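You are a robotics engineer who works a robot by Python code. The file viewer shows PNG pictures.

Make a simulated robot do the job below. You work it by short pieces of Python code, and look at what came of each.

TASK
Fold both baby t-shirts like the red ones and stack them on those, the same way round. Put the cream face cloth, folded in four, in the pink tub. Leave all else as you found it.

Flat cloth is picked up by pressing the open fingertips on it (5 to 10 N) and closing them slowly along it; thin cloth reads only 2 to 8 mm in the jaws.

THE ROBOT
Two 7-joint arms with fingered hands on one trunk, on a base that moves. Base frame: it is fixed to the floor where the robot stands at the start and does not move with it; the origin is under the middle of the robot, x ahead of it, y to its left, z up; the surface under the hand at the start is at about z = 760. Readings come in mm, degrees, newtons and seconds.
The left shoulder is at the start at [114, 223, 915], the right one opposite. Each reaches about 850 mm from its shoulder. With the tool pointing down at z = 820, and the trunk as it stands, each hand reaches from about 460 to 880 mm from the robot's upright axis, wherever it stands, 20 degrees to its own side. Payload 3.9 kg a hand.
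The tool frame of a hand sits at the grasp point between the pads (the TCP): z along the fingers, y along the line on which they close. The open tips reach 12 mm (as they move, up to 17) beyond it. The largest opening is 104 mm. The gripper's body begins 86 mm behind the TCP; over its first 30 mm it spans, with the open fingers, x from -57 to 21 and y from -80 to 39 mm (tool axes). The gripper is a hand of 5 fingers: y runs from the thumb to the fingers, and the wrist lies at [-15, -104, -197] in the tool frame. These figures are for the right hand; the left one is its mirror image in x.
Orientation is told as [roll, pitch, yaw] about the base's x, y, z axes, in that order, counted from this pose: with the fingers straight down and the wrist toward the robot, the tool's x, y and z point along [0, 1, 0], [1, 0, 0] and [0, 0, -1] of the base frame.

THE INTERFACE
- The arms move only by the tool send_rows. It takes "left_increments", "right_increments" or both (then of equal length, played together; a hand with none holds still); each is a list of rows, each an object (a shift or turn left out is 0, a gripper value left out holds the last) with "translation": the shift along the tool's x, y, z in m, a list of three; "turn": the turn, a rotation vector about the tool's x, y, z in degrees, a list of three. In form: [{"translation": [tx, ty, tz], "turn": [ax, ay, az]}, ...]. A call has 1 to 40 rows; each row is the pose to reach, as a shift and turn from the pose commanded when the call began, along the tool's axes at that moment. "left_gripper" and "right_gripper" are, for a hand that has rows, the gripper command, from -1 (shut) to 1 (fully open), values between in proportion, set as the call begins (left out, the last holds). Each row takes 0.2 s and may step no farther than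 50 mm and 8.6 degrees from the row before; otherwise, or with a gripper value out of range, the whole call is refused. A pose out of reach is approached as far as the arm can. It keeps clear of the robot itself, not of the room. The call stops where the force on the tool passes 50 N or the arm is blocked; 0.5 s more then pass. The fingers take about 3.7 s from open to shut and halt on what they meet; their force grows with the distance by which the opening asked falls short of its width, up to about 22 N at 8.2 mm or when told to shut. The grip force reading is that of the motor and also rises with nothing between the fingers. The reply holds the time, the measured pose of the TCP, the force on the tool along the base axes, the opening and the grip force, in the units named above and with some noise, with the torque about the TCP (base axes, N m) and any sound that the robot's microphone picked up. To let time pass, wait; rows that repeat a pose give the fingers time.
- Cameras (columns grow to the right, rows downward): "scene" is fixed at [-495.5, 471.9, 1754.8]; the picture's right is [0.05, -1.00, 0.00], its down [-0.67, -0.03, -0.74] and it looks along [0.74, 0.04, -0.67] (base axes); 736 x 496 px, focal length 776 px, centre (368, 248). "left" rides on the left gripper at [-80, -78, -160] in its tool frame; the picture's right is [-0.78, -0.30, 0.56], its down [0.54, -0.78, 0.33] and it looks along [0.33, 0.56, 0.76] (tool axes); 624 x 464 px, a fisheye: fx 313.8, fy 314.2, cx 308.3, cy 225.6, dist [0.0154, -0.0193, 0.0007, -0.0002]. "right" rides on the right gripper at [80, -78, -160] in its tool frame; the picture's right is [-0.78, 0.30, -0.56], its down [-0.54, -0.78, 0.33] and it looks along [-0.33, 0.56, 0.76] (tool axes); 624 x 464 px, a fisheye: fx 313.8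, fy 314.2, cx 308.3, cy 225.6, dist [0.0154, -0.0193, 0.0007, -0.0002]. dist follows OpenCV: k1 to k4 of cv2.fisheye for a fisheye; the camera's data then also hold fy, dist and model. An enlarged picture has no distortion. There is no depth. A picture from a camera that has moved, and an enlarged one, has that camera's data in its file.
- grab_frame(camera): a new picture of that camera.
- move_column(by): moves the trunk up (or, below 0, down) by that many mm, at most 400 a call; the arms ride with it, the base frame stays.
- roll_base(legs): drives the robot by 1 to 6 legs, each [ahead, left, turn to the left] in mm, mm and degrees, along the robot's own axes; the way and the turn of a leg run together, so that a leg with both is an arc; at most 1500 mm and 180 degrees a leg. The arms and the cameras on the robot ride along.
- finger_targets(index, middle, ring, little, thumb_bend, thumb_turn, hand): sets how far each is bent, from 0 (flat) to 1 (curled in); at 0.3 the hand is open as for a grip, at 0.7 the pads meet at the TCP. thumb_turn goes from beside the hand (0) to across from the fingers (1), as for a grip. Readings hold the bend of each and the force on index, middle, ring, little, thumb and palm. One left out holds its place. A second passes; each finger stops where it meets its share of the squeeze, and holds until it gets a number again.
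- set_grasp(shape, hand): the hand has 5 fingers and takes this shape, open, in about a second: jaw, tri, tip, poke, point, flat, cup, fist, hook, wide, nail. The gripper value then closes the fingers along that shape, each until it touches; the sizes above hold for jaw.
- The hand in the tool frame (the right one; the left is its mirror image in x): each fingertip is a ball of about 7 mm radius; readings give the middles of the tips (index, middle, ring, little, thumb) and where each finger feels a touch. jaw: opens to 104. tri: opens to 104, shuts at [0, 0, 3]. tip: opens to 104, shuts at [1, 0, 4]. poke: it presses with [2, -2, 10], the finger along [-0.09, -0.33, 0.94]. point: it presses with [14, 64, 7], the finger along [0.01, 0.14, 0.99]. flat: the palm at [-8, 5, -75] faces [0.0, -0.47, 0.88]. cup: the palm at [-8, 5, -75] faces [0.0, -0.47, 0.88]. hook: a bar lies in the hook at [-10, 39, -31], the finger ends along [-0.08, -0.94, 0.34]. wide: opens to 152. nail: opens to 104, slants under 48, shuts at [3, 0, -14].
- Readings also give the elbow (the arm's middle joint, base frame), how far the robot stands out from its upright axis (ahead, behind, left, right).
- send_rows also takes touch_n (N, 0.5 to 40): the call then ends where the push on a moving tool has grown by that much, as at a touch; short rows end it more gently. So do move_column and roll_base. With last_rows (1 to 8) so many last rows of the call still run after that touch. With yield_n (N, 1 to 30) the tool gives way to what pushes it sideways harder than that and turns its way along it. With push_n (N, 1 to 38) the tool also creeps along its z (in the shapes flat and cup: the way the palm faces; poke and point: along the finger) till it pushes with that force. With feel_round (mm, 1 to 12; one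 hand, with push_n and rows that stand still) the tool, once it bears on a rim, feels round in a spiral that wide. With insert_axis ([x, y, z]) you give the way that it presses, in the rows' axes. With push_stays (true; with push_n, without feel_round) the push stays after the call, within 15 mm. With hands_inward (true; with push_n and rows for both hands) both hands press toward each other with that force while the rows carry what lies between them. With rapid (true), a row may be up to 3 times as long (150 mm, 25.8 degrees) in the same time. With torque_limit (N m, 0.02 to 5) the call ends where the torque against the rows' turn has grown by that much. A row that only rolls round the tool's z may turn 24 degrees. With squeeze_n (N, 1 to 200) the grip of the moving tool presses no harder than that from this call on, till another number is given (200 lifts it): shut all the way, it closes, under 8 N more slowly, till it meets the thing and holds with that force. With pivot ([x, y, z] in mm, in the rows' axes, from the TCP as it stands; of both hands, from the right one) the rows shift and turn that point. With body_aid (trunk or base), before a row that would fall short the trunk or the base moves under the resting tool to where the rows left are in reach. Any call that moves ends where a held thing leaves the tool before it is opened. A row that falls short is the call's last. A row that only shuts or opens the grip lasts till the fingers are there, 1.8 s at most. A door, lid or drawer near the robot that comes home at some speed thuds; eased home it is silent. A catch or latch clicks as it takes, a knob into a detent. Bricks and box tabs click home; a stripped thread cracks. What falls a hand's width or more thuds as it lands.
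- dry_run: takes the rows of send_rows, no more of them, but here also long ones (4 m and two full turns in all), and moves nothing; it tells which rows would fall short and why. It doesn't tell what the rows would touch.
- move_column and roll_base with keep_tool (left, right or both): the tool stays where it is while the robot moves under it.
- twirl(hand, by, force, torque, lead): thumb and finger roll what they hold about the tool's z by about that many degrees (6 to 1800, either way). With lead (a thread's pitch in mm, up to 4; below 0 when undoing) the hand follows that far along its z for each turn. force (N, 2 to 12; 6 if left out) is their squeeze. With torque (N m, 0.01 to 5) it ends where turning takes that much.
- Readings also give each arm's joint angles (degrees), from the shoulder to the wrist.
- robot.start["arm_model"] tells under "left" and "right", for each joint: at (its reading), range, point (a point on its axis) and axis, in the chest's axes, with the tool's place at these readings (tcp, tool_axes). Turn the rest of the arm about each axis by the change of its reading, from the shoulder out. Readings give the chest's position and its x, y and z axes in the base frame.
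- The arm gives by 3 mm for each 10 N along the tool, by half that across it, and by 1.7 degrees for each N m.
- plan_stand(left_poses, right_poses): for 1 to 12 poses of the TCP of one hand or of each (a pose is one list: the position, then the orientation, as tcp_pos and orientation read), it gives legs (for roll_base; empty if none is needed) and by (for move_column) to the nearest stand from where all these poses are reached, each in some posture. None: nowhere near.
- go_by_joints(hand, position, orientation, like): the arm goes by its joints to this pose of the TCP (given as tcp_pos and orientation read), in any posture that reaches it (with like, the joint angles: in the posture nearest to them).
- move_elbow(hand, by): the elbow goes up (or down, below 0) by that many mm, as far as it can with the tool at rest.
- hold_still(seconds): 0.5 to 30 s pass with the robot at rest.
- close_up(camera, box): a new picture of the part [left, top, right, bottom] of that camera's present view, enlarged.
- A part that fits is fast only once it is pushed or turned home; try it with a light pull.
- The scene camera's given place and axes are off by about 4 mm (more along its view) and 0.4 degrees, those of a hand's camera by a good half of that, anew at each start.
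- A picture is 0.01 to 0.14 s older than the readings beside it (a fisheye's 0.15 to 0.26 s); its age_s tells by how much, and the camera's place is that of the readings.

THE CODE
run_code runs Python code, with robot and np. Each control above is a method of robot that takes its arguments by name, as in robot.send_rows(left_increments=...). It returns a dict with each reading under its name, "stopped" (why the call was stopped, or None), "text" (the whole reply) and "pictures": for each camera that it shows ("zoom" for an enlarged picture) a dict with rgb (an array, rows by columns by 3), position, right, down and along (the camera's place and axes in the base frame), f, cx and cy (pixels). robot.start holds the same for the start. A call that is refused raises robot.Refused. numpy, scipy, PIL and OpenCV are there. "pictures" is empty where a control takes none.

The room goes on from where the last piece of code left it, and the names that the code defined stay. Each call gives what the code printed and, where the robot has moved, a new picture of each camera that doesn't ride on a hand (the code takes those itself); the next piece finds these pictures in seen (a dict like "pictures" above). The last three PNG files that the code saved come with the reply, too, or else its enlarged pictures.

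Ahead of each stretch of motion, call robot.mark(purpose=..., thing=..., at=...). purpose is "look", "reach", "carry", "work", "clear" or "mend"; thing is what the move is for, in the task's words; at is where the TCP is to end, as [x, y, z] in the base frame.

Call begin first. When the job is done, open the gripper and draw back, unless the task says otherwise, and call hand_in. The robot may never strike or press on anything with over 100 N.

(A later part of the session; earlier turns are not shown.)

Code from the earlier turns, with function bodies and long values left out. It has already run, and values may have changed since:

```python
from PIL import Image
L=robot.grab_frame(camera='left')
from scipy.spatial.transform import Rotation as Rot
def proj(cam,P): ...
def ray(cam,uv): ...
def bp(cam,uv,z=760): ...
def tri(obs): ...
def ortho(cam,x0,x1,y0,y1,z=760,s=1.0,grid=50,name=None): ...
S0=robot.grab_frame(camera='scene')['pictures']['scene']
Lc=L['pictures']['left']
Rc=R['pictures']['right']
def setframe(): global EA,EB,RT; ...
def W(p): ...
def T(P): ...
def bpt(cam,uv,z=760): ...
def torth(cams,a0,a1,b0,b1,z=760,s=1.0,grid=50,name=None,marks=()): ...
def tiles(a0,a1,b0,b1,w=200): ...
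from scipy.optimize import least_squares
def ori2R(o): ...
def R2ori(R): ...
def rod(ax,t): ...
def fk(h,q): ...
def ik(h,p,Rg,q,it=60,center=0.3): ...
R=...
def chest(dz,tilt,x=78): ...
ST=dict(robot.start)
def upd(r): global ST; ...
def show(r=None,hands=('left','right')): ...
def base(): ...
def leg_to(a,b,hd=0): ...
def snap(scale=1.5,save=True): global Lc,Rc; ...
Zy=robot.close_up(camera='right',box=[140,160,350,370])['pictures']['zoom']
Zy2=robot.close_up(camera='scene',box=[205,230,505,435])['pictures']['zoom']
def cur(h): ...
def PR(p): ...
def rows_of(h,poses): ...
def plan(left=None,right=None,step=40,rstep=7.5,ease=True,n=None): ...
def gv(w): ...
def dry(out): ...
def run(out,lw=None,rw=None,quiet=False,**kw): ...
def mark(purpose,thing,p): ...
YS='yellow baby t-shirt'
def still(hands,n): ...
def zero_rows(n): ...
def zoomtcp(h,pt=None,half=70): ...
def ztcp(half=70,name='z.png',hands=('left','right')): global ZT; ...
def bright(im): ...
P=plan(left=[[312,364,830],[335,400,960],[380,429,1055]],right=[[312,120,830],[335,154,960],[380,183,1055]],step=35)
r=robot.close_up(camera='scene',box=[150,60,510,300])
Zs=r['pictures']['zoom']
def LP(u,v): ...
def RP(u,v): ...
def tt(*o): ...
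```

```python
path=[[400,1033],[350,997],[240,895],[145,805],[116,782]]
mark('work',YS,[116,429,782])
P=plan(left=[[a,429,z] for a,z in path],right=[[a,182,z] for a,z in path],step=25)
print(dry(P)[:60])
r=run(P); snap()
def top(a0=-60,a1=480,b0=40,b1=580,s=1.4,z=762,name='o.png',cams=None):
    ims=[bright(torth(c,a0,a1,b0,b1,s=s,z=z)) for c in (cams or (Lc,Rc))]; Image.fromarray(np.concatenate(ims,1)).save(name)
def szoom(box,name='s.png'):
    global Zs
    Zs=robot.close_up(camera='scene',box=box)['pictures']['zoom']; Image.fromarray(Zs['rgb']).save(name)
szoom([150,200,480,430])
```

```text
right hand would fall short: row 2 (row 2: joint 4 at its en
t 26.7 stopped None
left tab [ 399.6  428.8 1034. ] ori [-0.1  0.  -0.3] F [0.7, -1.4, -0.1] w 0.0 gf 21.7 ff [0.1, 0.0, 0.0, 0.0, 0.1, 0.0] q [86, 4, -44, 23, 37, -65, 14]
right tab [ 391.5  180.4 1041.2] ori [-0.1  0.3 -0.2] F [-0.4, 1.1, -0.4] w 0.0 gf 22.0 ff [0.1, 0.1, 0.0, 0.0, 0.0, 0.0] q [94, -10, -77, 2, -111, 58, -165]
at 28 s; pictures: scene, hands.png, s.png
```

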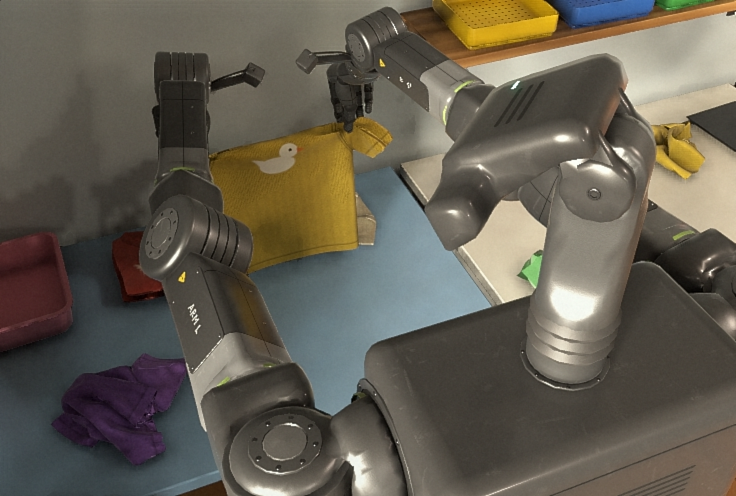

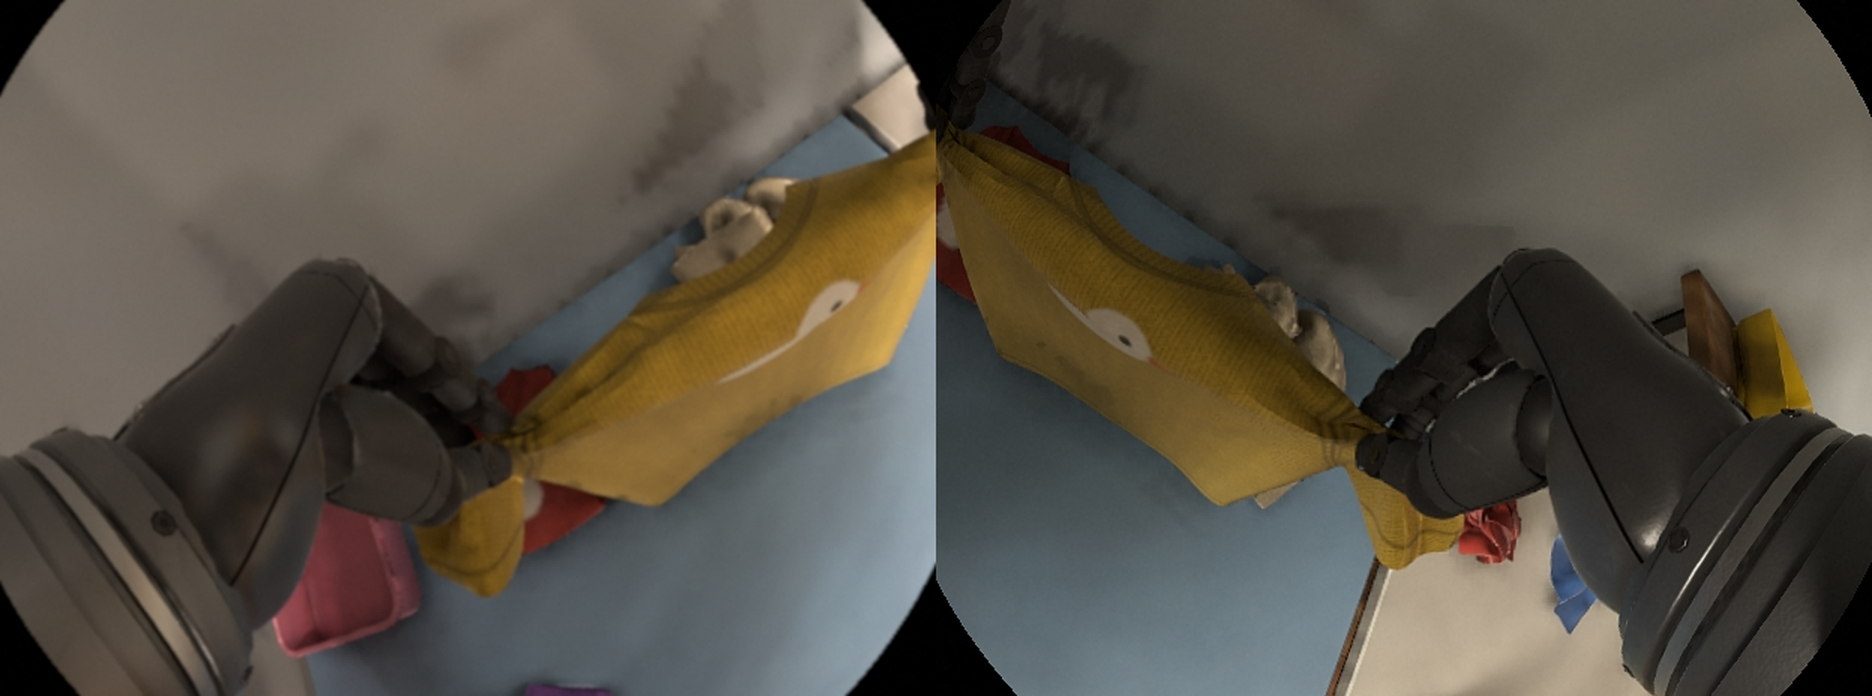

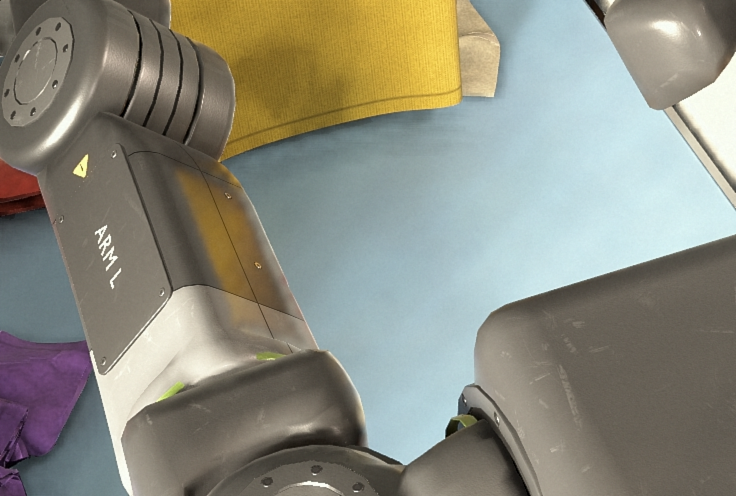

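```python
print(r['text'][:300])
import re
def cmd_offset(h):
    t=robot.dry_run(**{h+'_increments':zero_rows(1)})['text']
    m=re.search(r'\(base frame\): (\[\[.*?\]\])',t); f=np.array(eval(m.group(1)))
    now=np.array(ST[h+'_tcp_pos'])+np.array(ST[h+'_fingertips'])@ori2R(ST[h+'_orientation']).T
    return (f-now).mean(0)@RT
print(cmd_offset('left'),cmd_offset('right'))
def go(left=None,right=None,step=40,rstep=7.5,ease=True,lw=None,rw=None,quiet=False,**kw):
    P=plan(left,right,step,rstep,ease)
    N=len(next(iter(P.values())))
    Pd=P if N<=40 else {h:v[np.linspace(0,N-1,40).astype(int)] for h,v in P.items()}
    t=dry(Pd)
    if not t.startswith('every row is in reach'):
        raise RuntimeError(t)
    return run(P,lw=lw,rw=rw,quiet=quiet,**kw)
path=[[384,1022],[348,995],[240,895],[145,805],[114,782]]
r=go(left=[[a,429,z] for a,z in path],right=[[a,182,z] for a,z in path],step=25)
snap(); szoom([150,200,480,430])
```

```text
time: 26.7
left_tcp_pos: [522.8, 800.2, 1034.0]
left_orientation: [-0.1, 0.0, 24.3]
left_ft_force: [0.7, -1.4, -0.1]
left_wrist_torque: [0.05, 0.04, 0.02]
left_grip_width: 0.0
left_gripper_force: 21.7
left_shape: jaw
left_bend: [0.7, 0.71, 0.72, 0.72, 0.68, 1.0]
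left_finger forces: [0.1, 0.0, 0.0, 0
[-0.04524514  0.91304551  0.20642339] [-1.19351353  0.91189145  1.08550783]
t 32.1 stopped None
left tab [114.8 429.  782. ] ori [-0.1 -0.1 -0.2] F [0.4, -1.1, 0.5] w 0.0 gf 21.7 ff [0.0, 0.1, 0.0, 0.0, 0.1, 0.0] q [29, 36, -51, 106, 14, -71, 54]
right tab [114.2 182.5 781.1] ori [ 0.   0.2 -0.1] F [-0.2, 0.6, 0.1] w 0.0 gf 22.0 ff [0.1, 0.0, 0.0, 0.0, 0.1, 0.0] q [66, 30, -101, 102, -156, 68, -89]
at 32 s; pictures: scene, hands.png, s.png
```

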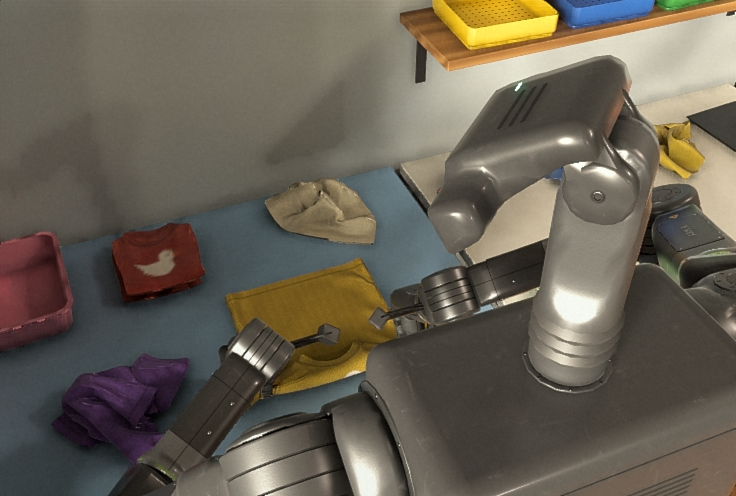

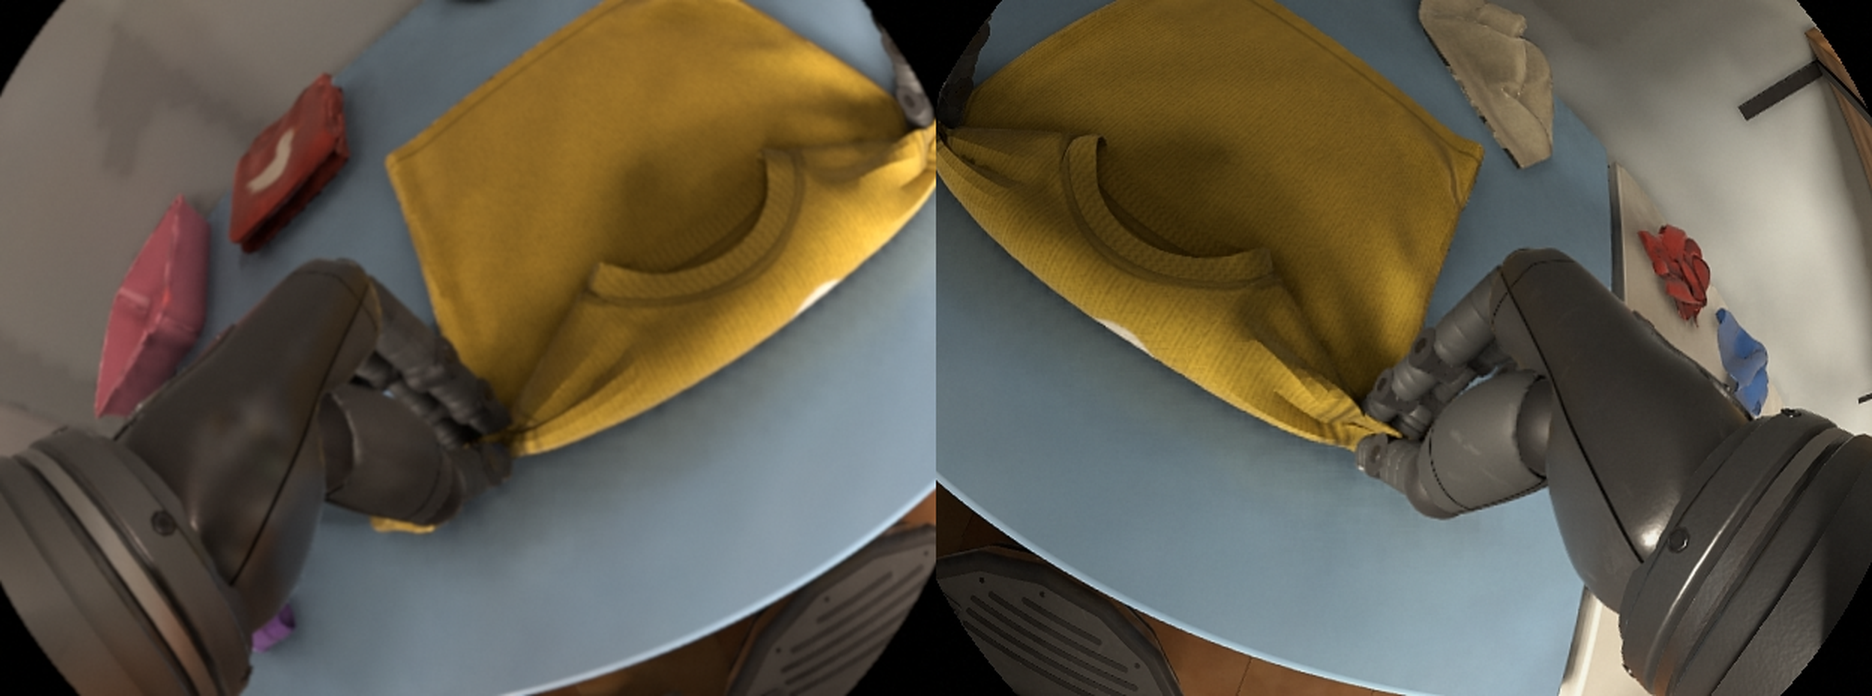

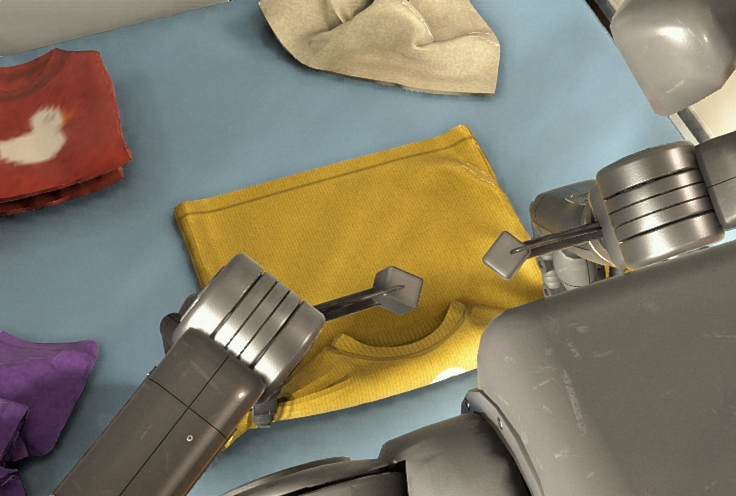

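```python
mark('clear',YS,[70,440,900])
r=robot.send_rows(left_increments=zero_rows(1),right_increments=zero_rows(1),left_gripper=gv(46),right_gripper=gv(46)); show(r)
snap(); Image.open('hands.png').save('h0.png')
r=go(left=[[95,429,805],[70,440,900]],right=[[95,182,805],[70,171,900]],step=30)
snap(); top()
```

```text
t 33.3 stopped None
left tab [114.6 429.5 781.8] ori [ 0.  -0.1 -0.2] F [0.1, -0.3, 0.2] w 45.7 gf 0.1 ff [0.1, 0.0, 0.0, 0.0, 0.1, 0.0] q [29, 36, -51, 106, 14, -71, 54]
right tab [115.  182.6 781. ] ori [ 0.   0.2 -0.1] F [0.0, 0.0, 0.0] w 46.1 gf 0.0 ff [0.0, 0.0, 0.0, 0.0, 0.0, 0.0] q [66, 30, -101, 101, -156, 68, -89]
t 34.9 stopped None
left tab [ 70.1 439.3 900.8] ori [-0.1 -0.2 -0.2] F [0.2, -0.2, 0.0] w 46.1 gf 0.0 ff [0.1, 0.0, 0.0, 0.1, 0.0, 0.0] q [34, 43, -45, 127, 25, -91, 56]
right tab [ 68.6 170.7 900.8] ori [ 0.   0.1 -0.2] F [0.0, 0.0, -0.1] w 46.1 gf 0.1 ff [0.0, 0.1, 0.0, 0.0, 0.0, 0.0] q [76, 38, -96, 123, -145, 83, -89]
at 35 s; pictures: scene, h0.png, hands.png, o.png
```

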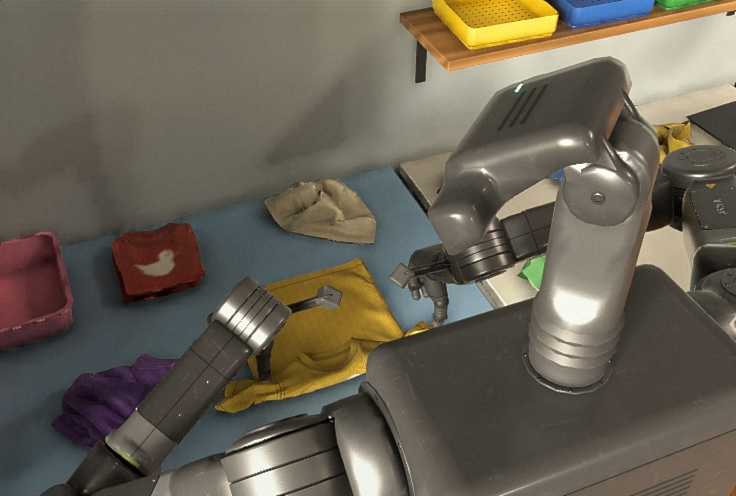

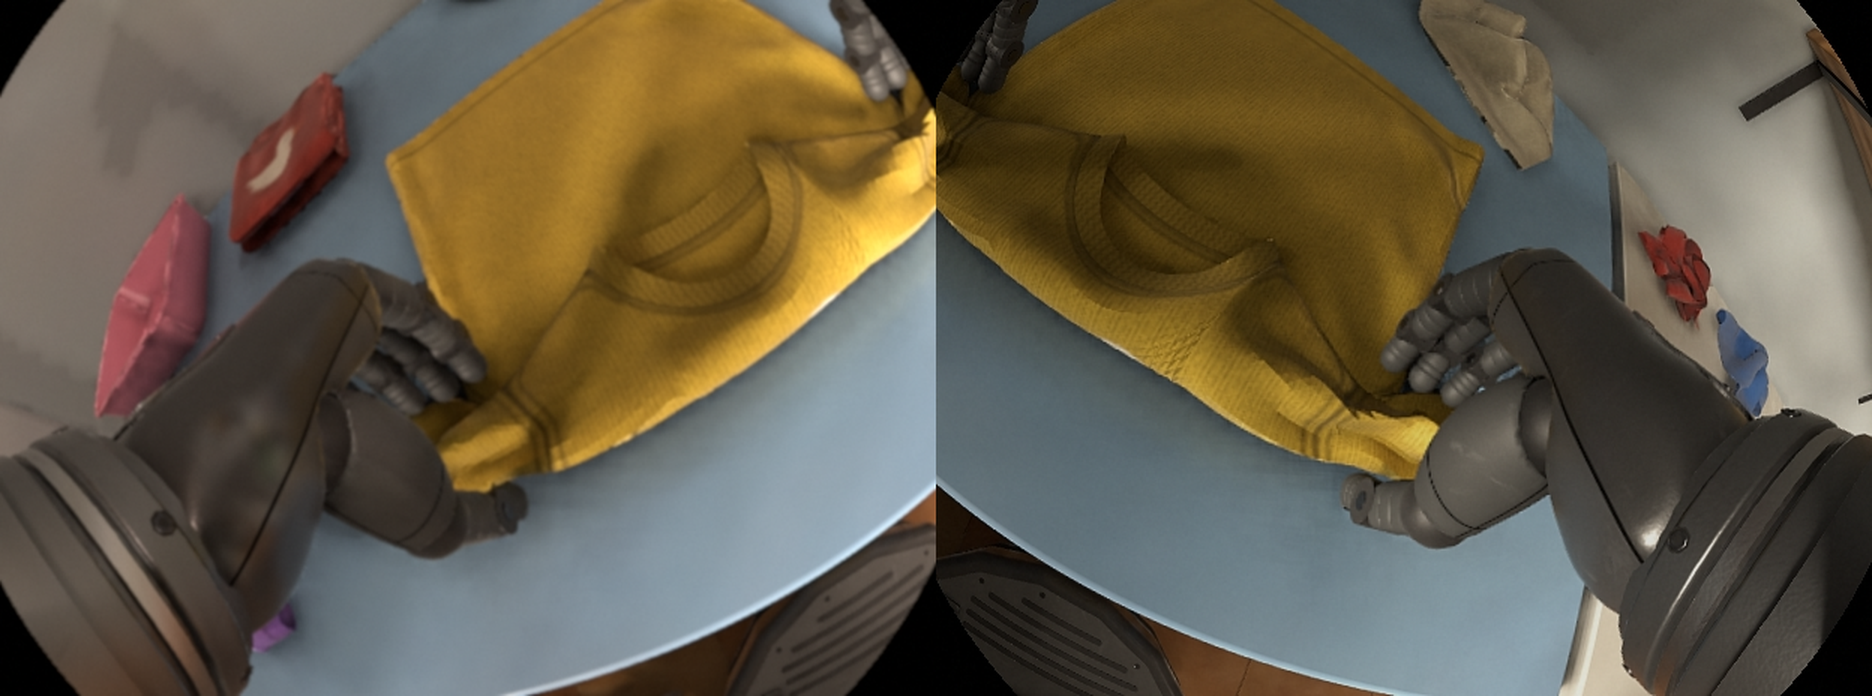

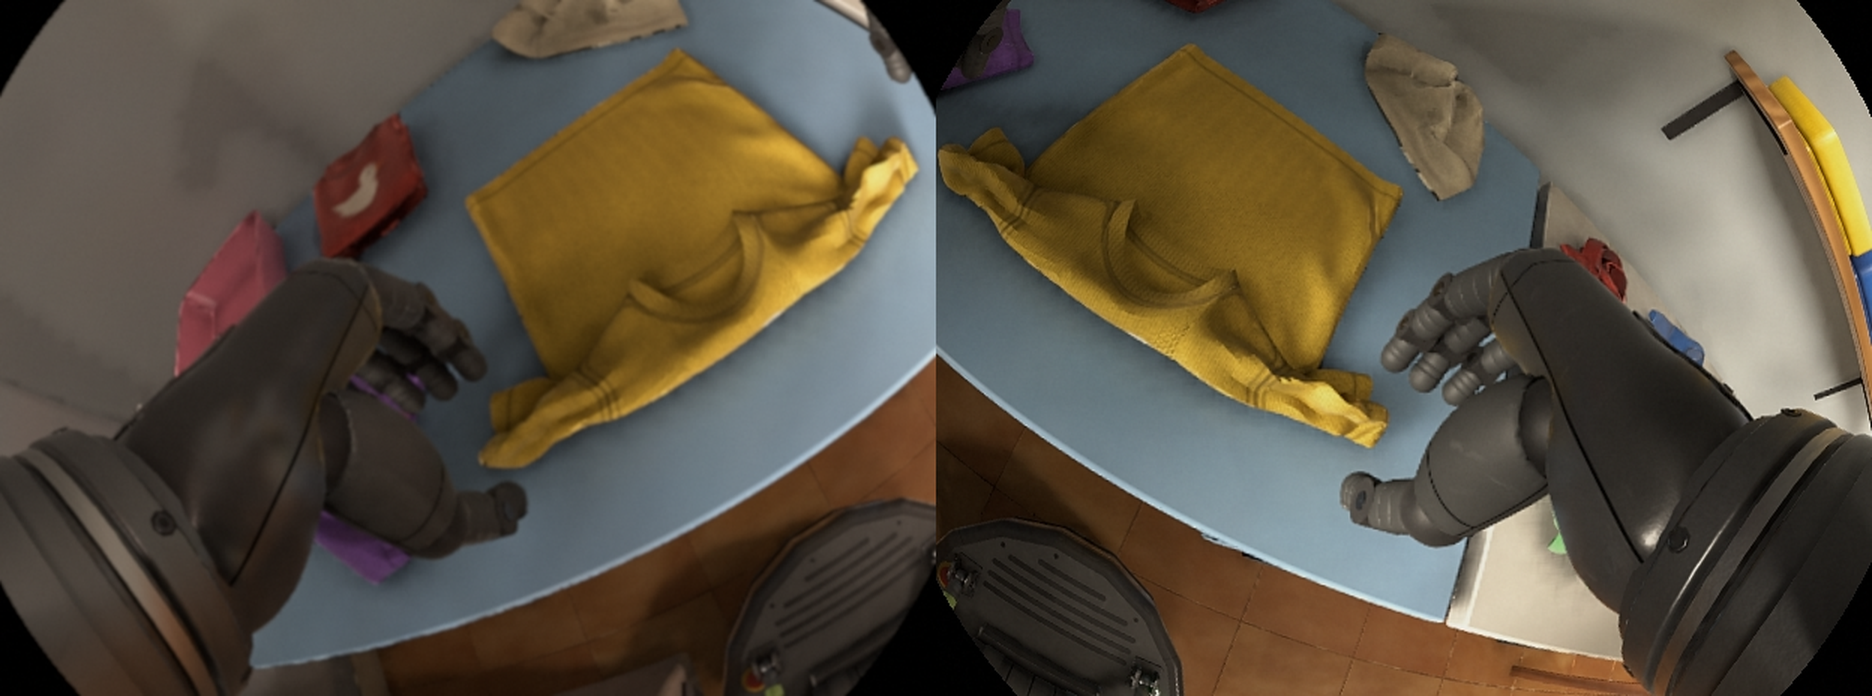

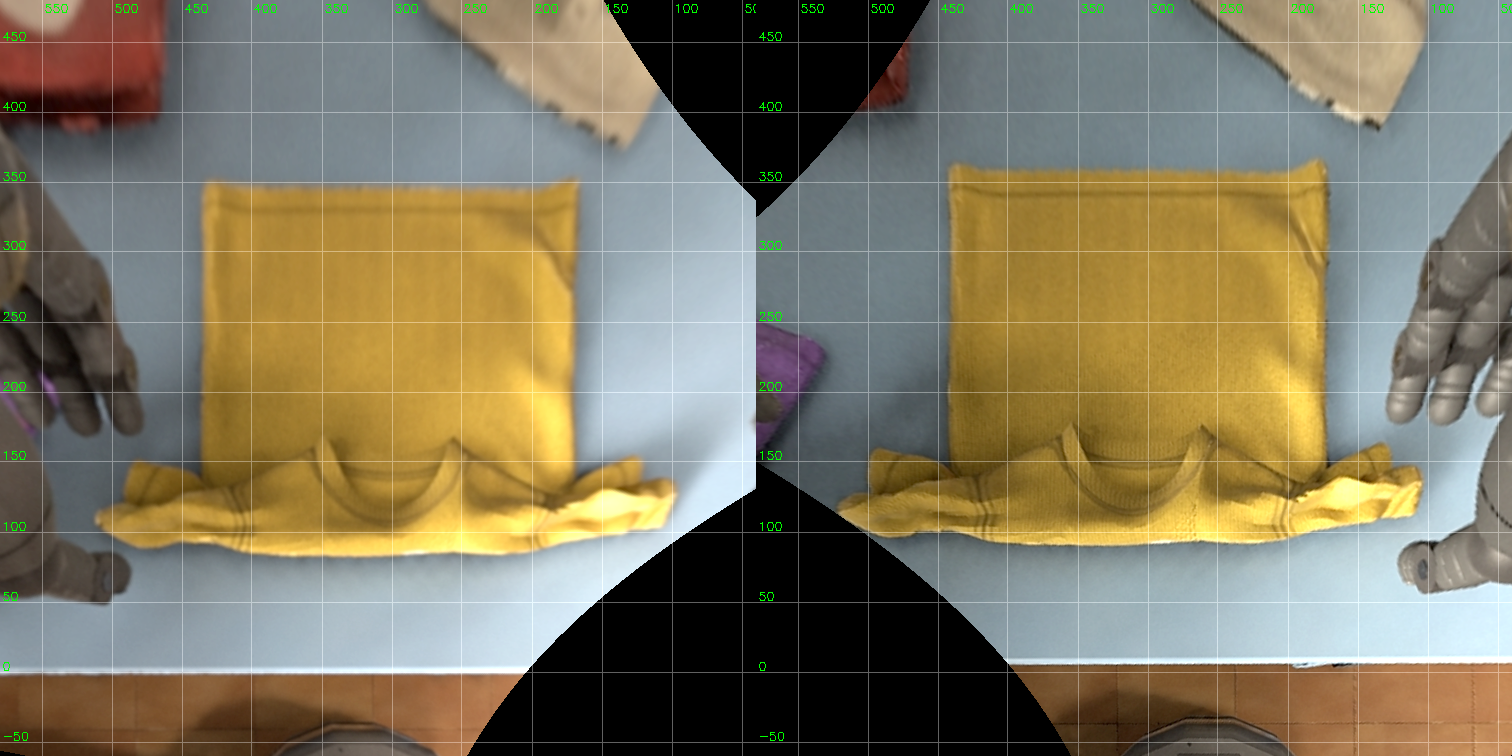

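```python
def zoomat(h,pts,margin=15):
    c=robot.grab_frame(camera=h)['pictures'][h]
    uv=proj(c,W(pts)); lo=uv.min(0)-margin; hi=uv.max(0)+margin
    H,Wd=c['rgb'].shape[:2]
    lo=np.maximum(lo,0); hi=np.minimum(hi,[Wd,H])
    return robot.close_up(camera=h,box=[int(lo[0]),int(lo[1]),int(hi[0]),int(hi[1])])['pictures']['zoom']
def z2(a0,a1,b0,b1,z=775,name='z.png',cams=('left','right'),scale=1.4):
    global ZZ
    ZZ=[zoomat(h,[[a,b,z] for a in (a0,a1) for b in (b0,b1)],5) for h in cams]
    H=max(q['rgb'].shape[0] for q in ZZ)
    im=np.concatenate([np.pad(bright(q['rgb']),((0,H-q['rgb'].shape[0]),(0,0),(0,0))) for q in ZZ],1)
    Image.fromarray(im).resize((int(im.shape[1]*scale),int(im.shape[0]*scale)),Image.LANCZOS).save(name)
    global ZSC; ZSC=scale
def ZP(u,v):
    u/=ZSC; v/=ZSC
    for q in ZZ:
        if u<q['rgb'].shape[1]: return (q,(u,v))
        u-=q['rgb'].shape[1]
tt(LP(634,281),RP(1133,201)); tt(LP(735,212),RP(1236,270)); tt(LP(580,370),RP(1038,185)); tt(LP(843,203),RP(1283,372)); tt(LP(481,461),RP(941,150)); tt(LP(905,143),RP(1385,415))
tt(LP(468,200),RP(1192,44)); tt(LP(680,49),RP(1401,187))
z2(80,180,290,520,name='z1.png'); z2(80,180,90,320,name='z2.png')
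```

```text
[160. 348. 780.] [4.2 4.2]
[162. 260. 778.] [4.9 4.9]
[126. 410. 783.] [4.9 4.9]
[113. 199. 788.] [3.5 3.5]
[104. 501. 781.] [3. 3.]
[114. 131. 805.] [6.3 6.3]
[336. 428. 776.] [5. 5.]
[310. 188. 800.] [5.6 5.6]
at 35 s; pictures: z1.png, z2.png
```

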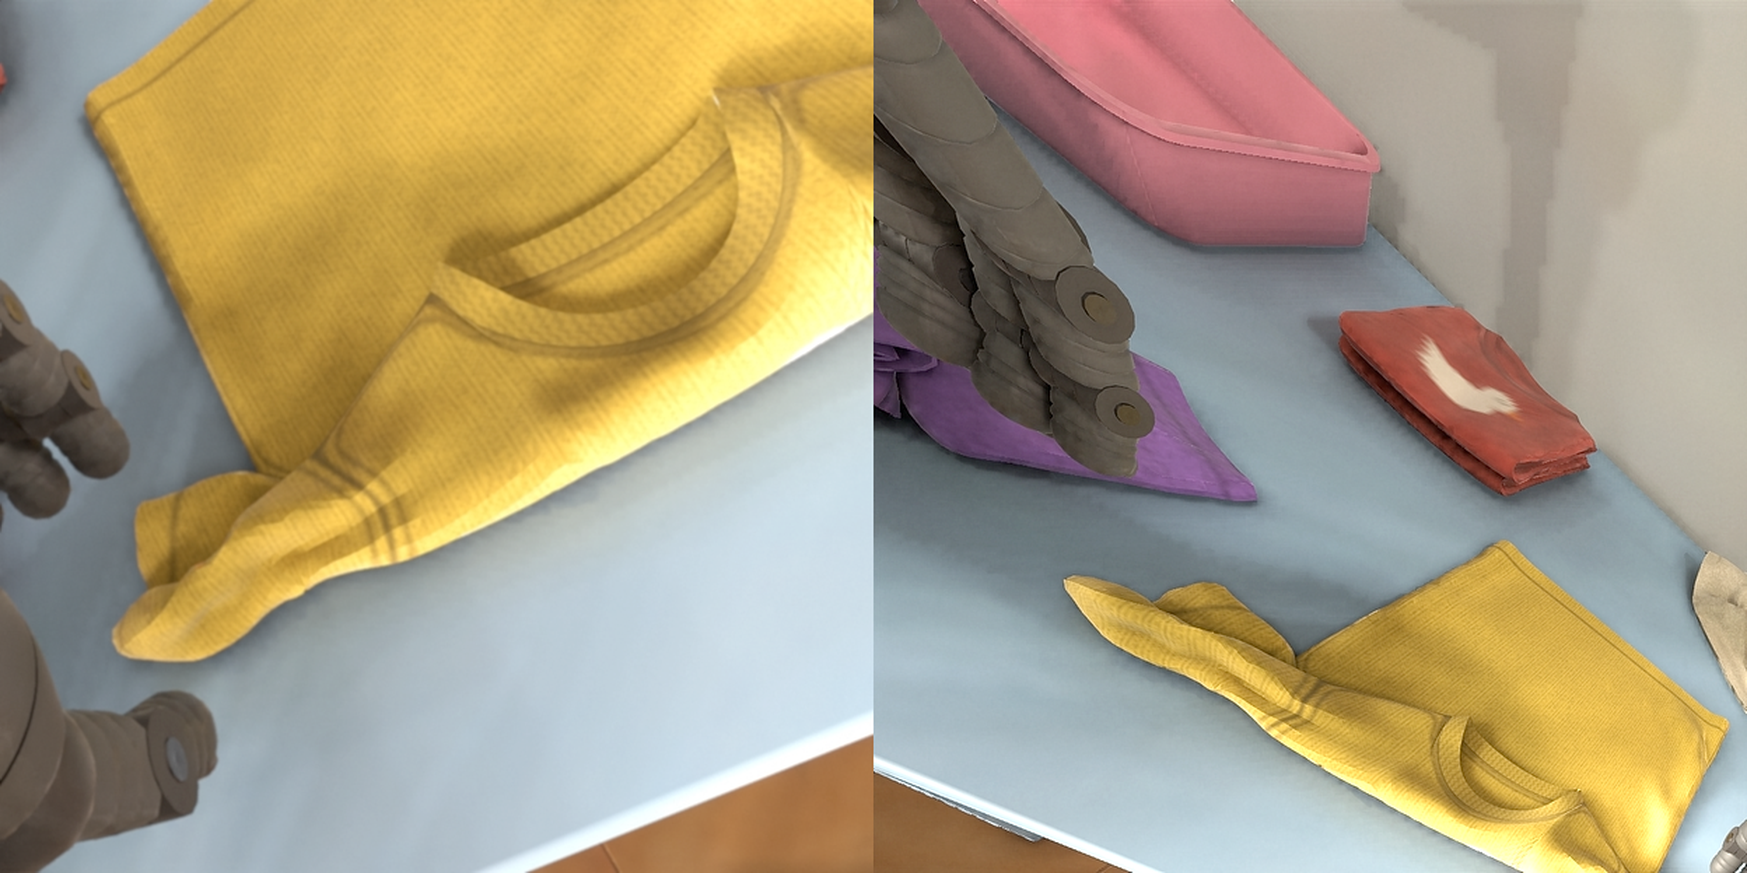

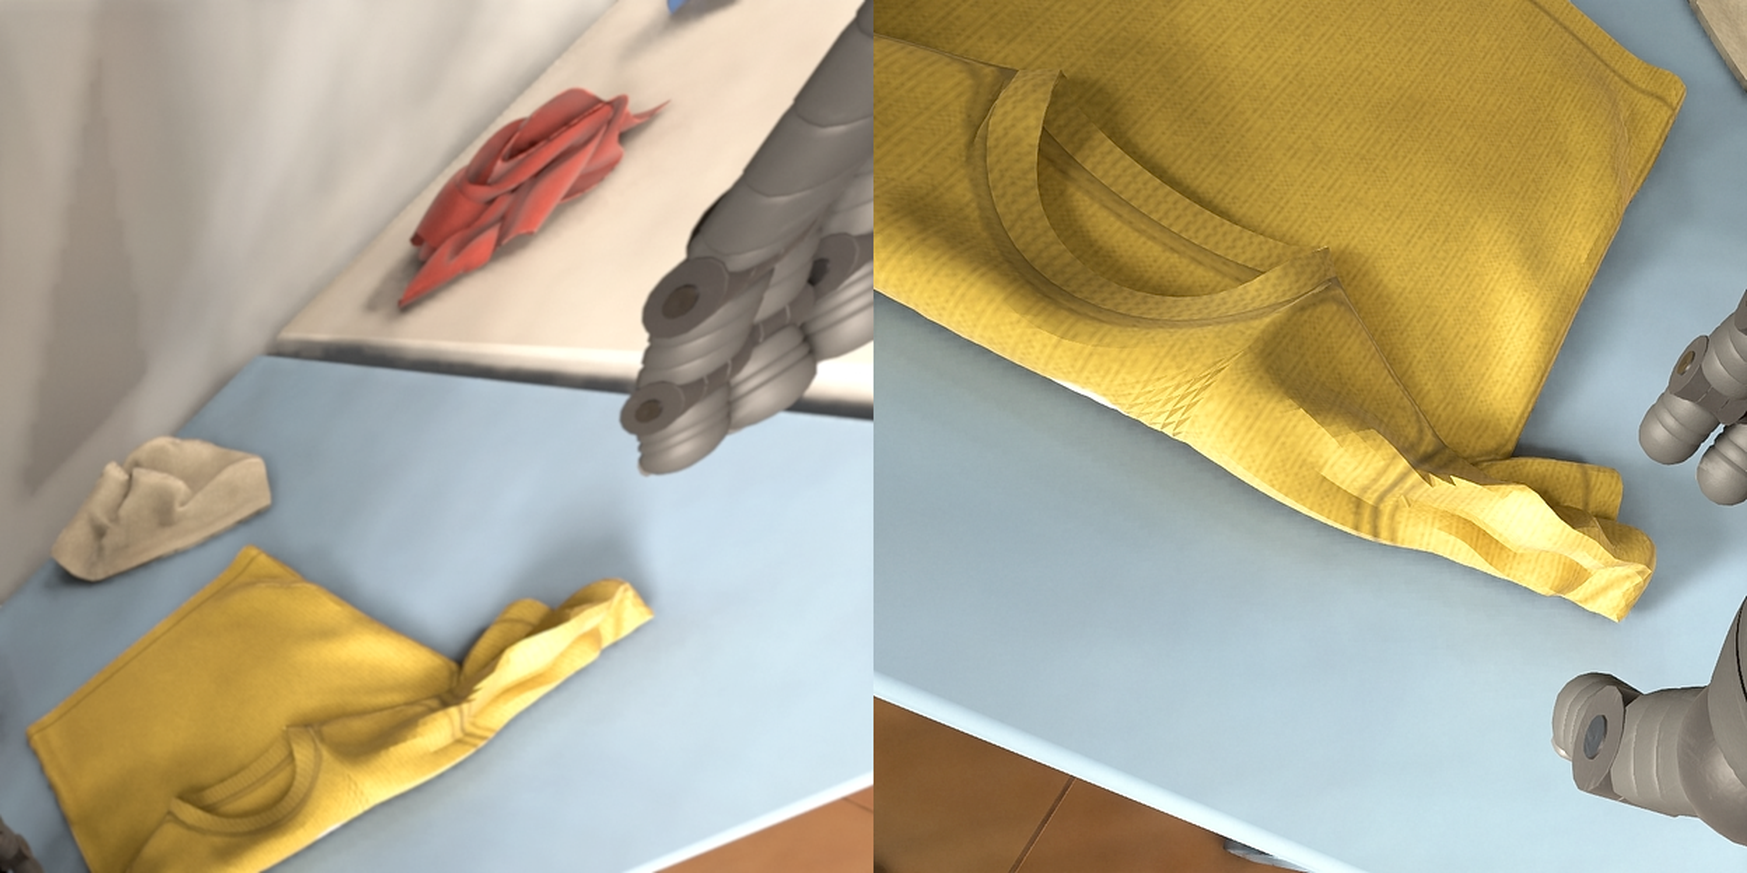

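```python
CT={}
for h in ('left','right'):
    c=robot.start['pictures'][h]; Rr=ori2R(robot.start[h+'_orientation']); p=np.array(robot.start[h+'_tcp_pos'])
    CT[h]=(Rr.T@(c['position']-p),Rr.T@np.stack([c['right'],c['down'],c['along']],1)); print(CT[h])
def camat(h,pose):
    P,R=PR(np.array(pose,float)); c=dict(robot.start['pictures'][h]); c['position']=P+R@CT[h][0]; M=R@CT[h][1]; c['right'],c['down'],c['along']=M.T; return c
Llo=camat('left',[315.3,361.1,816.4,0,-0.1,-0.2]); Rlo=camat('right',[314.7,110.9,814.9,-0.2,0.1,-0.2])
Ls,Rs=L['pictures']['left'],R['pictures']['right']
def sc(d,s,du=0): return {k:((u-du+0.5)/s-0.5,(v+0.5)/s-0.5) for k,(u,v) in d.items()}
views=[('left',Llo,sc(dict(eye=(815,351),beak=(861,328),tail=(709,441),cL=(597,267),cR=(730,172),lL=(511,663),aL=(565,612),cream=(814,133)),1.5),1.0),
('right',Rlo,sc(dict(eye=(1104,378),beak=(1146,417),tail=(991,314),cL=(1124,156),cR=(1257,245),lR=(1342,646),aR=(1287,592),cream=(1337,319)),1.5,936),1.0),
('right',Zy,dict(eye=(410,210),beak=(432,227),tail=(349,179),cL=(392,86),cR=(472,140),lL=(181,148),aL=(229,156),lR=(522,350),aR=(496,317),hL=(81,393),cream=(514,180),uL=(175,48),uR=(577,307)),1.5),
('scene',Zy2,dict(eye=(354,139),beak=(386,135),tail=(278,168),cL=(226,76),cR=(341,45),lL=(131,270),aL=(174,243),lR=(575,139),aR=(525,141),hL=(271,465),hR=(648,337),uL=(42,220),uR=(586,63),cream=(415,36)),1.5),
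('left',Ls,sc(dict(hR=(836,591),hL=(544,912),uR=(622,285),lR=(645,371)),2),1.0),
('right',Rs,sc(dict(uR=(157,141),lR=(62,210),aR=(30,188),cream=(85,55)),2),1.0),
('left',camat('left',[-102.2,650,1170,-0.2,-0.2,-0.2]),sc(dict(eye=(760,108),hL=(796,277),hR=(917,177),uL=(640,184),lL=(690,197),aL=(702,177),uR=(831,58),lR=(844,90)),1.5),1.2),
('left',ZZ[0],{k:(u/1.4,v/1.4) for k,(u,v) in dict(k1=(171,799),k2=(287,728),k3=(248,545),k4=(28,726)).items()},2.0),
('right',ZZ[1],{k:((u-873.6)/1.4,v/1.4) for k,(u,v) in dict(k1=(1062,71),k2=(1327,248),k3=(1683,78)).items()},2.0),
]
names=sorted({k for v in views for k in v[2]}); hs=['scene','left','right']
def corr(c,x):
    M=np.stack([c['right'],c['down'],c['along']],1); d=dict(c)
    d['position']=c['position']+M@x[:3]; M2=M@Rot.from_rotvec(x[3:],degrees=True).as_matrix(); d['right'],d['down'],d['along']=M2.T; return d
# zoom cameras of a fisheye look along their own axis: use the parent's axes for the correction
def corr2(c,x,Mp):
    d=dict(c); d['position']=c['position']+Mp@x[:3]; Q=Rot.from_rotvec(Mp@x[3:],degrees=True).as_matrix()
    for k in('right','down','along'): d[k]=Q@c[k]
    return d
def axes(c): return np.stack([c['right'],c['down'],c['along']],1)
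parents=[axes(Llo),axes(Rlo),axes(camat('right',[10.8,324.9,1206.9,-0.3,0,-0.3])),axes(S0),axes(Ls),axes(Rs),axes(views[6][1]),axes(Lc),axes(Rc)]
P0=[]
for n in names:
    o=[(v[1],v[2][n]) for v in views if n in v[2]]
    P0.append(tri(o)[0] if len(o)>1 else bp(*o[0],763))
def res(x):
    out=[]; X=x[18:].reshape(-1,3)
    for (h,c,o,s),Mp in zip(views,parents):
        i=hs.index(h); cc=corr2(c,x[6*i:6*i+6],Mp)
        for k,uv in o.items(): out+=list((proj(cc,X[names.index(k)])-uv)/s)
    out+=list(x[:6]/[4,4,8,.4,.4,.4])+list(x[6:18]/np.tile([2.5,2.5,3.5,.25,.25,.25],2))
    for k,p in zip(names,X):
        if k in('eye','beak','tail'): out.append((p[2]-763)/1)
        elif k[0]!='k': out.append((p[2]-764)/3)
    return np.array(out)
sol=least_squares(res,np.r_[np.zeros(18),np.ravel(P0)],loss='soft_l1')
print(sol.x[:18].reshape(3,6).round(2)); print(np.sqrt(np.mean(sol.fun**2)))
for k,p in zip(names,sol.x[18:].reshape(-1,3)): print(k,T(p).round(1))
print(sol.fun.round(1))
```

```text
(array([ -81. ,  -77.8, -159.3]), array([[-0.7759,  0.5345,  0.3349],
       [-0.2957, -0.7772,  0.5554],
       [ 0.5572,  0.3319,  0.7611]]))
(array([  80.88814531,  -76.4639799 , -159.3751164 ]), array([[-0.77585576, -0.53577618, -0.33319939],
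       [ 0.29752667, -0.77634403,  0.55565706],
       [-0.55632829,  0.33198114,  0.76175367]]))
Traceback (most recent call last):
  File "code21", line 9, in <module>
    Ls,Rs=L['pictures']['left'],R['pictures']['right']
                                ~^^^^^^^^^^^^
IndexError: only integers, slices (`:`), ellipsis (`...`), numpy.newaxis (`None`) and integer or boolean arrays are valid indices
at 35 s; pictures: none, as the robot has not moved
```

```python
for h,c in (('left',Lc),('right',Rc)):
    Rr=ori2R(ST[h+'_orientation']); p=np.array(ST[h+'_tcp_pos']); print(Rr.T@(c['position']-p),(Rr.T@np.stack([c['right'],c['down'],c['along']],1)).round(4).tolist())
Ls,Rs=robot.start['pictures']['left'],robot.start['pictures']['right']
CT['left']=(np.array([-80,-78,-160.]),CT['left'][1]); CT['right']=(np.array([80,-78,-160.]),CT['right'][1])
Llo=camat('left',[315.3,361.1,816.4,0,-0.1,-0.2]); Rlo=camat('right',[314.7,110.9,814.9,-0.2,0.1,-0.2])
def sc(d,s,du=0): return {k:((u-du+0.5)/s-0.5,(v+0.5)/s-0.5) for k,(u,v) in d.items()}
views=[('left',Llo,sc(dict(eye=(815,351),beak=(861,328),tail=(709,441),cL=(597,267),cR=(730,172),lL=(511,663),aL=(565,612),cream=(814,133)),1.5),1.0),
('right',Rlo,sc(dict(eye=(1104,378),beak=(1146,417),tail=(991,314),cL=(1124,156),cR=(1257,245),lR=(1342,646),aR=(1287,592),cream=(1337,319)),1.5,936),1.0),
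('right',Zy,dict(eye=(410,210),beak=(432,227),tail=(349,179),cL=(392,86),cR=(472,140),lL=(181,148),aL=(229,156),lR=(522,350),aR=(496,317),hL=(81,393),cream=(514,180),uL=(175,48),uR=(577,307)),1.5),
('scene',Zy2,dict(eye=(354,139),beak=(386,135),tail=(278,168),cL=(226,76),cR=(341,45),lL=(131,270),aL=(174,243),lR=(575,139),aR=(525,141),hL=(271,465),hR=(648,337),uL=(42,220),uR=(586,63),cream=(415,36)),1.5),
('left',Ls,sc(dict(hR=(836,591),hL=(544,912),uR=(622,285),lR=(645,371)),2),1.0),
('right',Rs,sc(dict(uR=(157,141),lR=(62,210),aR=(30,188),cream=(85,55)),2),1.0),
('left',camat('left',[-102.2,650,1170,-0.2,-0.2,-0.2]),sc(dict(eye=(760,108),hL=(796,277),hR=(917,177),uL=(640,184),lL=(690,197),aL=(702,177),uR=(831,58),lR=(844,90)),1.5),1.2),
('left',ZZ[0],{k:(u/1.4,v/1.4) for k,(u,v) in dict(k1=(171,799),k2=(287,728),k3=(248,545)).items()},2.0),
('right',ZZ[1],{k:((u-873.6)/1.4,v/1.4) for k,(u,v) in dict(k1=(1062,71),k2=(1327,248),k3=(1683,78)).items()},2.0),
]
names=sorted({k for v in views for k in v[2]}); hs=['scene','left','right']
def corr2(c,x,Mp):
    d=dict(c); d['position']=c['position']+Mp@x[:3]; Q=Rot.from_rotvec(Mp@x[3:],degrees=True).as_matrix()
    for k in('right','down','along'): d[k]=Q@c[k]
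    return d
def axes(c): return np.stack([c['right'],c['down'],c['along']],1)
parents=[axes(Llo),axes(Rlo),axes(camat('right',[10.8,324.9,1206.9,-0.3,0,-0.3])),axes(S0),axes(Ls),axes(Rs),axes(views[6][1]),axes(Lc),axes(Rc)]
P0=[]
for n in names:
    o=[(v[1],v[2][n]) for v in views if n in v[2]]
    P0.append(tri(o)[0] if len(o)>1 else bp(*o[0],763))
def res(x):
    out=[]; X=x[18:].reshape(-1,3)
    for (h,c,o,s),Mp in zip(views,parents):
        i=hs.index(h); cc=corr2(c,x[6*i:6*i+6],Mp)
        for k,uv in o.items(): out+=list((proj(cc,X[names.index(k)])-uv)/s)
    out+=list(x[:6]/[4,4,8,.4,.4,.4])+list(x[6:18]/np.tile([2.5,2.5,3.5,.25,.25,.25],2))
    for k,p in zip(names,X):
        if k in('eye','beak','tail'): out.append((p[2]-763)/1)
        elif k[0]!='k': out.append((p[2]-764)/3)
    return np.array(out)
sol=least_squares(res,np.r_[np.zeros(18),np.ravel(P0)],loss='soft_l1')
print(sol.x[:18].reshape(3,6).round(2)); print(np.sqrt(np.mean(sol.fun**2)))
for k,p in zip(names,sol.x[18:].reshape(-1,3)): print(k,T(p).round(1))
print(sol.fun.round(1))
```

```text
[ -81.29502028  -77.92113067 -159.431324  ] [[-0.7756, 0.5345, 0.3357], [-0.2957, -0.7776, 0.5549], [0.5575, 0.3312, 0.7613]]
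[  80.31026523  -76.62033128 -159.36651509] [[-0.7761, -0.5359, -0.3324], [0.2975, -0.7759, 0.5563], [-0.556, 0.3328, 0.7617]]
[[-1.46  0.36  4.38  0.13 -0.29  0.11]
 [ 0.21 -1.73 -0.12  0.05 -0.4  -0.15]
 [ 0.76  0.63  0.9  -0.39 -0.26 -0.4 ]]
0.5720845104060213
aL [232.8 375.8 763.7]
aR [235.7 102.8 761.8]
beak [277.6 195.3 763.2]
cL [385.6 286.8 761.3]
cR [384.8 194.1 764.4]
cream [376.5 134.7 761.1]
eye [282.  220.3 763.1]
hL [ 29.6 372.3 762.1]
hR [ 29.9 106.  765.6]
k1 [172.  350.2 764.5]
k2 [166.8 259.3 771. ]
k3 [334.7 180.7 781.7]
lL [216.5 410.6 766.5]
lR [219.7  67.9 765.1]
tail [274.8 282.8 763. ]
uL [289.3 456.5 763.7]
uR [291.   23.8 765.1]
[ 0.2  0.1 -0.4  0.1  0.4  0.1 -0.2  0.4  0.5  0.4  0.3 -0.1 -0.1  0.
  0.   0.2 -0.  -0.3 -0.  -0.3 -0.1 -0.6  0.1 -1.   0.5 -0.  -0.2 -0.3
  0.2  0.3  0.6  0.5  0.5 -0.1 -0.4  0.7 -0.  -0.2  0.6  0.1 -0.2  0.
 -0.6 -1.   0.5  0.3 -0.3 -0.1 -0.3  0.2  0.7  0.3 -0.1  0.1 -0.1 -0.
 -0.1 -0.5  0.4  0.4  1.3 -0.3  0.4  0.4  0.9  0.5 -1.  -0.3  0.3  0.1
 -0.5 -0.2  0.2 -0.4 -1.  -0.8 -0.1  0.  -0.5  0.5  0.  -0.3  0.4  0.4
 -1.2 -0.4  0.  -0.4 -0.3  0.5 -0.4 -0.8  0.5 -1.  -0.3  1.1 -0.7  0.6
  0.2  0.4 -0.4 -0.4 -1.8  1.4 -0.9  0.5  0.8 -0.4  0.2  0.7  0.7 -0.1
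  0.7  0.9 -1.8 -0.5 -0.2 -0.5 -0.3 -0.6 -0.6 -1.1 -0.4 -0.5 -0.1  0.2
 -0.2  0.4 -0.2  0.2 -0.4  0.1  0.5  0.3 -0.7  0.3  0.1 -0.7 -0.   0.2
 -1.6 -0.6  0.3  0.3  0.3 -1.6 -1.  -1.6 -0.1 -0.7  0.2 -0.9  0.1 -1.
  0.1 -0.6  0.5  0.8  0.4 -0.  -0.1  0.4]
at 35 s; pictures: none, as the robot has not moved
```

```python
CT['left']=(np.array([-81.1,-77.9,-159.4]),CT['left'][1]); CT['right']=(np.array([80.6,-76.5,-159.4]),CT['right'][1])
views[0]=('left',camat('left',[315.3,361.1,816.4,0,-0.1,-0.2]))+views[0][2:]
views[1]=('right',camat('right',[314.7,110.9,814.9,-0.2,0.1,-0.2]))+views[1][2:]
views[6]=('left',camat('left',[-102.2,650,1170,-0.2,-0.2,-0.2]))+views[6][2:]
sol=least_squares(res,sol.x,loss='soft_l1'); XC=dict(zip(hs,sol.x[:18].reshape(3,6))); print(XC,np.sqrt(np.mean(sol.fun**2)))
for k,p in zip(names,sol.x[18:].reshape(-1,3)): print(k,T(p).round(1))
PAR={}
def grab(h):
    c=robot.grab_frame(camera=h)['pictures'][h]; PAR[h]=axes(c); return corr2(c,XC[h],PAR[h])
def cup(h,box):
    grab(h)
    return corr2(robot.close_up(camera=h,box=[int(x) for x in box])['pictures']['zoom'],XC[h],PAR[h])
def snap(scale=1.5,save=True):
    global Lc,Rc,Sc
    Lc=grab('left'); Rc=grab('right'); Sc=grab('scene')
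    if save:
        im=np.concatenate([bright(Lc['rgb']),bright(Rc['rgb'])],1); Image.fromarray(im).resize((int(im.shape[1]*scale),int(im.shape[0]*scale)),Image.LANCZOS).save('hands.png')
def zoomat(h,pts,margin=15):
    c=grab(h)
    uv=proj(c,W(pts)); lo=uv.min(0)-margin; hi=uv.max(0)+margin
    H,Wd=c['rgb'].shape[:2]
    lo=np.maximum(lo,0); hi=np.minimum(hi,[Wd,H])
    return cup(h,[lo[0],lo[1],hi[0],hi[1]])
def szoom(box,name='s.png'):
    global Zs
    Zs=cup('scene',box); Image.fromarray(Zs['rgb']).save(name)
def zoomtcp(h,pt=None,half=70):
    c=grab(h)
    u,v=proj(c,np.array(ST[h+'_tcp_pos']) if pt is None else W(pt))
    u=np.clip(u,half,624-half); v=np.clip(v,half,464-half)
    return cup(h,[u-half,v-half,u+half,v+half])
snap(save=False)
tt(LP(634,281),RP(1133,201)); tt(LP(735,212),RP(1236,270)); tt(LP(580,370),RP(1038,185)); tt(LP(843,203),RP(1283,372)); tt(LP(481,461),RP(941,150)); tt(LP(905,143),RP(1385,415))
tt(LP(468,200),RP(1192,44)); tt(LP(680,49),RP(1401,187)); tt(LP(705,310),RP(1160,298))
top(z=768)
```

```text
{'scene': array([-1.5656335 ,  0.27988569,  5.92638657,  0.16466323, -0.29717849,
        0.12639096]), 'left': array([-1.00993043, -2.72077353,  0.7733748 ,  0.03438321, -0.38760241,
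       -0.16097476]), 'right': array([ 1.77218718,  1.49463561,  1.05605523, -0.24964228, -0.2681898 ,
       -0.28847882])} 0.5528801648961292
aL [234.5 375.4 763.4]
aR [237.3 102.6 761.6]
beak [279.3 194.9 763.1]
cL [387.3 286.4 761.3]
cR [386.4 193.8 764.4]
cream [377.9 134.6 761.3]
eye [283.6 219.9 763.1]
hL [ 30.9 372.1 762.5]
hR [ 31.6 105.9 765.6]
k1 [175.  350.8 761.3]
k2 [170.3 258.8 766.7]
k3 [341.3 178.7 777.5]
lL [218.1 410.2 766.2]
lR [221.3  67.8 764.8]
tail [276.4 282.4 762.9]
uL [291.  456.3 763.7]
uR [292.5  23.6 765.2]
[167. 349. 770.] [0.5 0.5]
[170. 258. 766.] [1.2 1.2]
[132. 413. 772.] [1.3 1.3]
[119. 195. 777.] [0. 0.]
[109. 508. 770.] [0.6 0.6]
[121. 122. 792.] [3. 3.]
[350. 433. 765.] [0.6 0.6]
[327. 183. 787.] [1.8 1.8]
[167. 306. 657.] [0.7 0.7]
at 35 s; pictures: o.png
```

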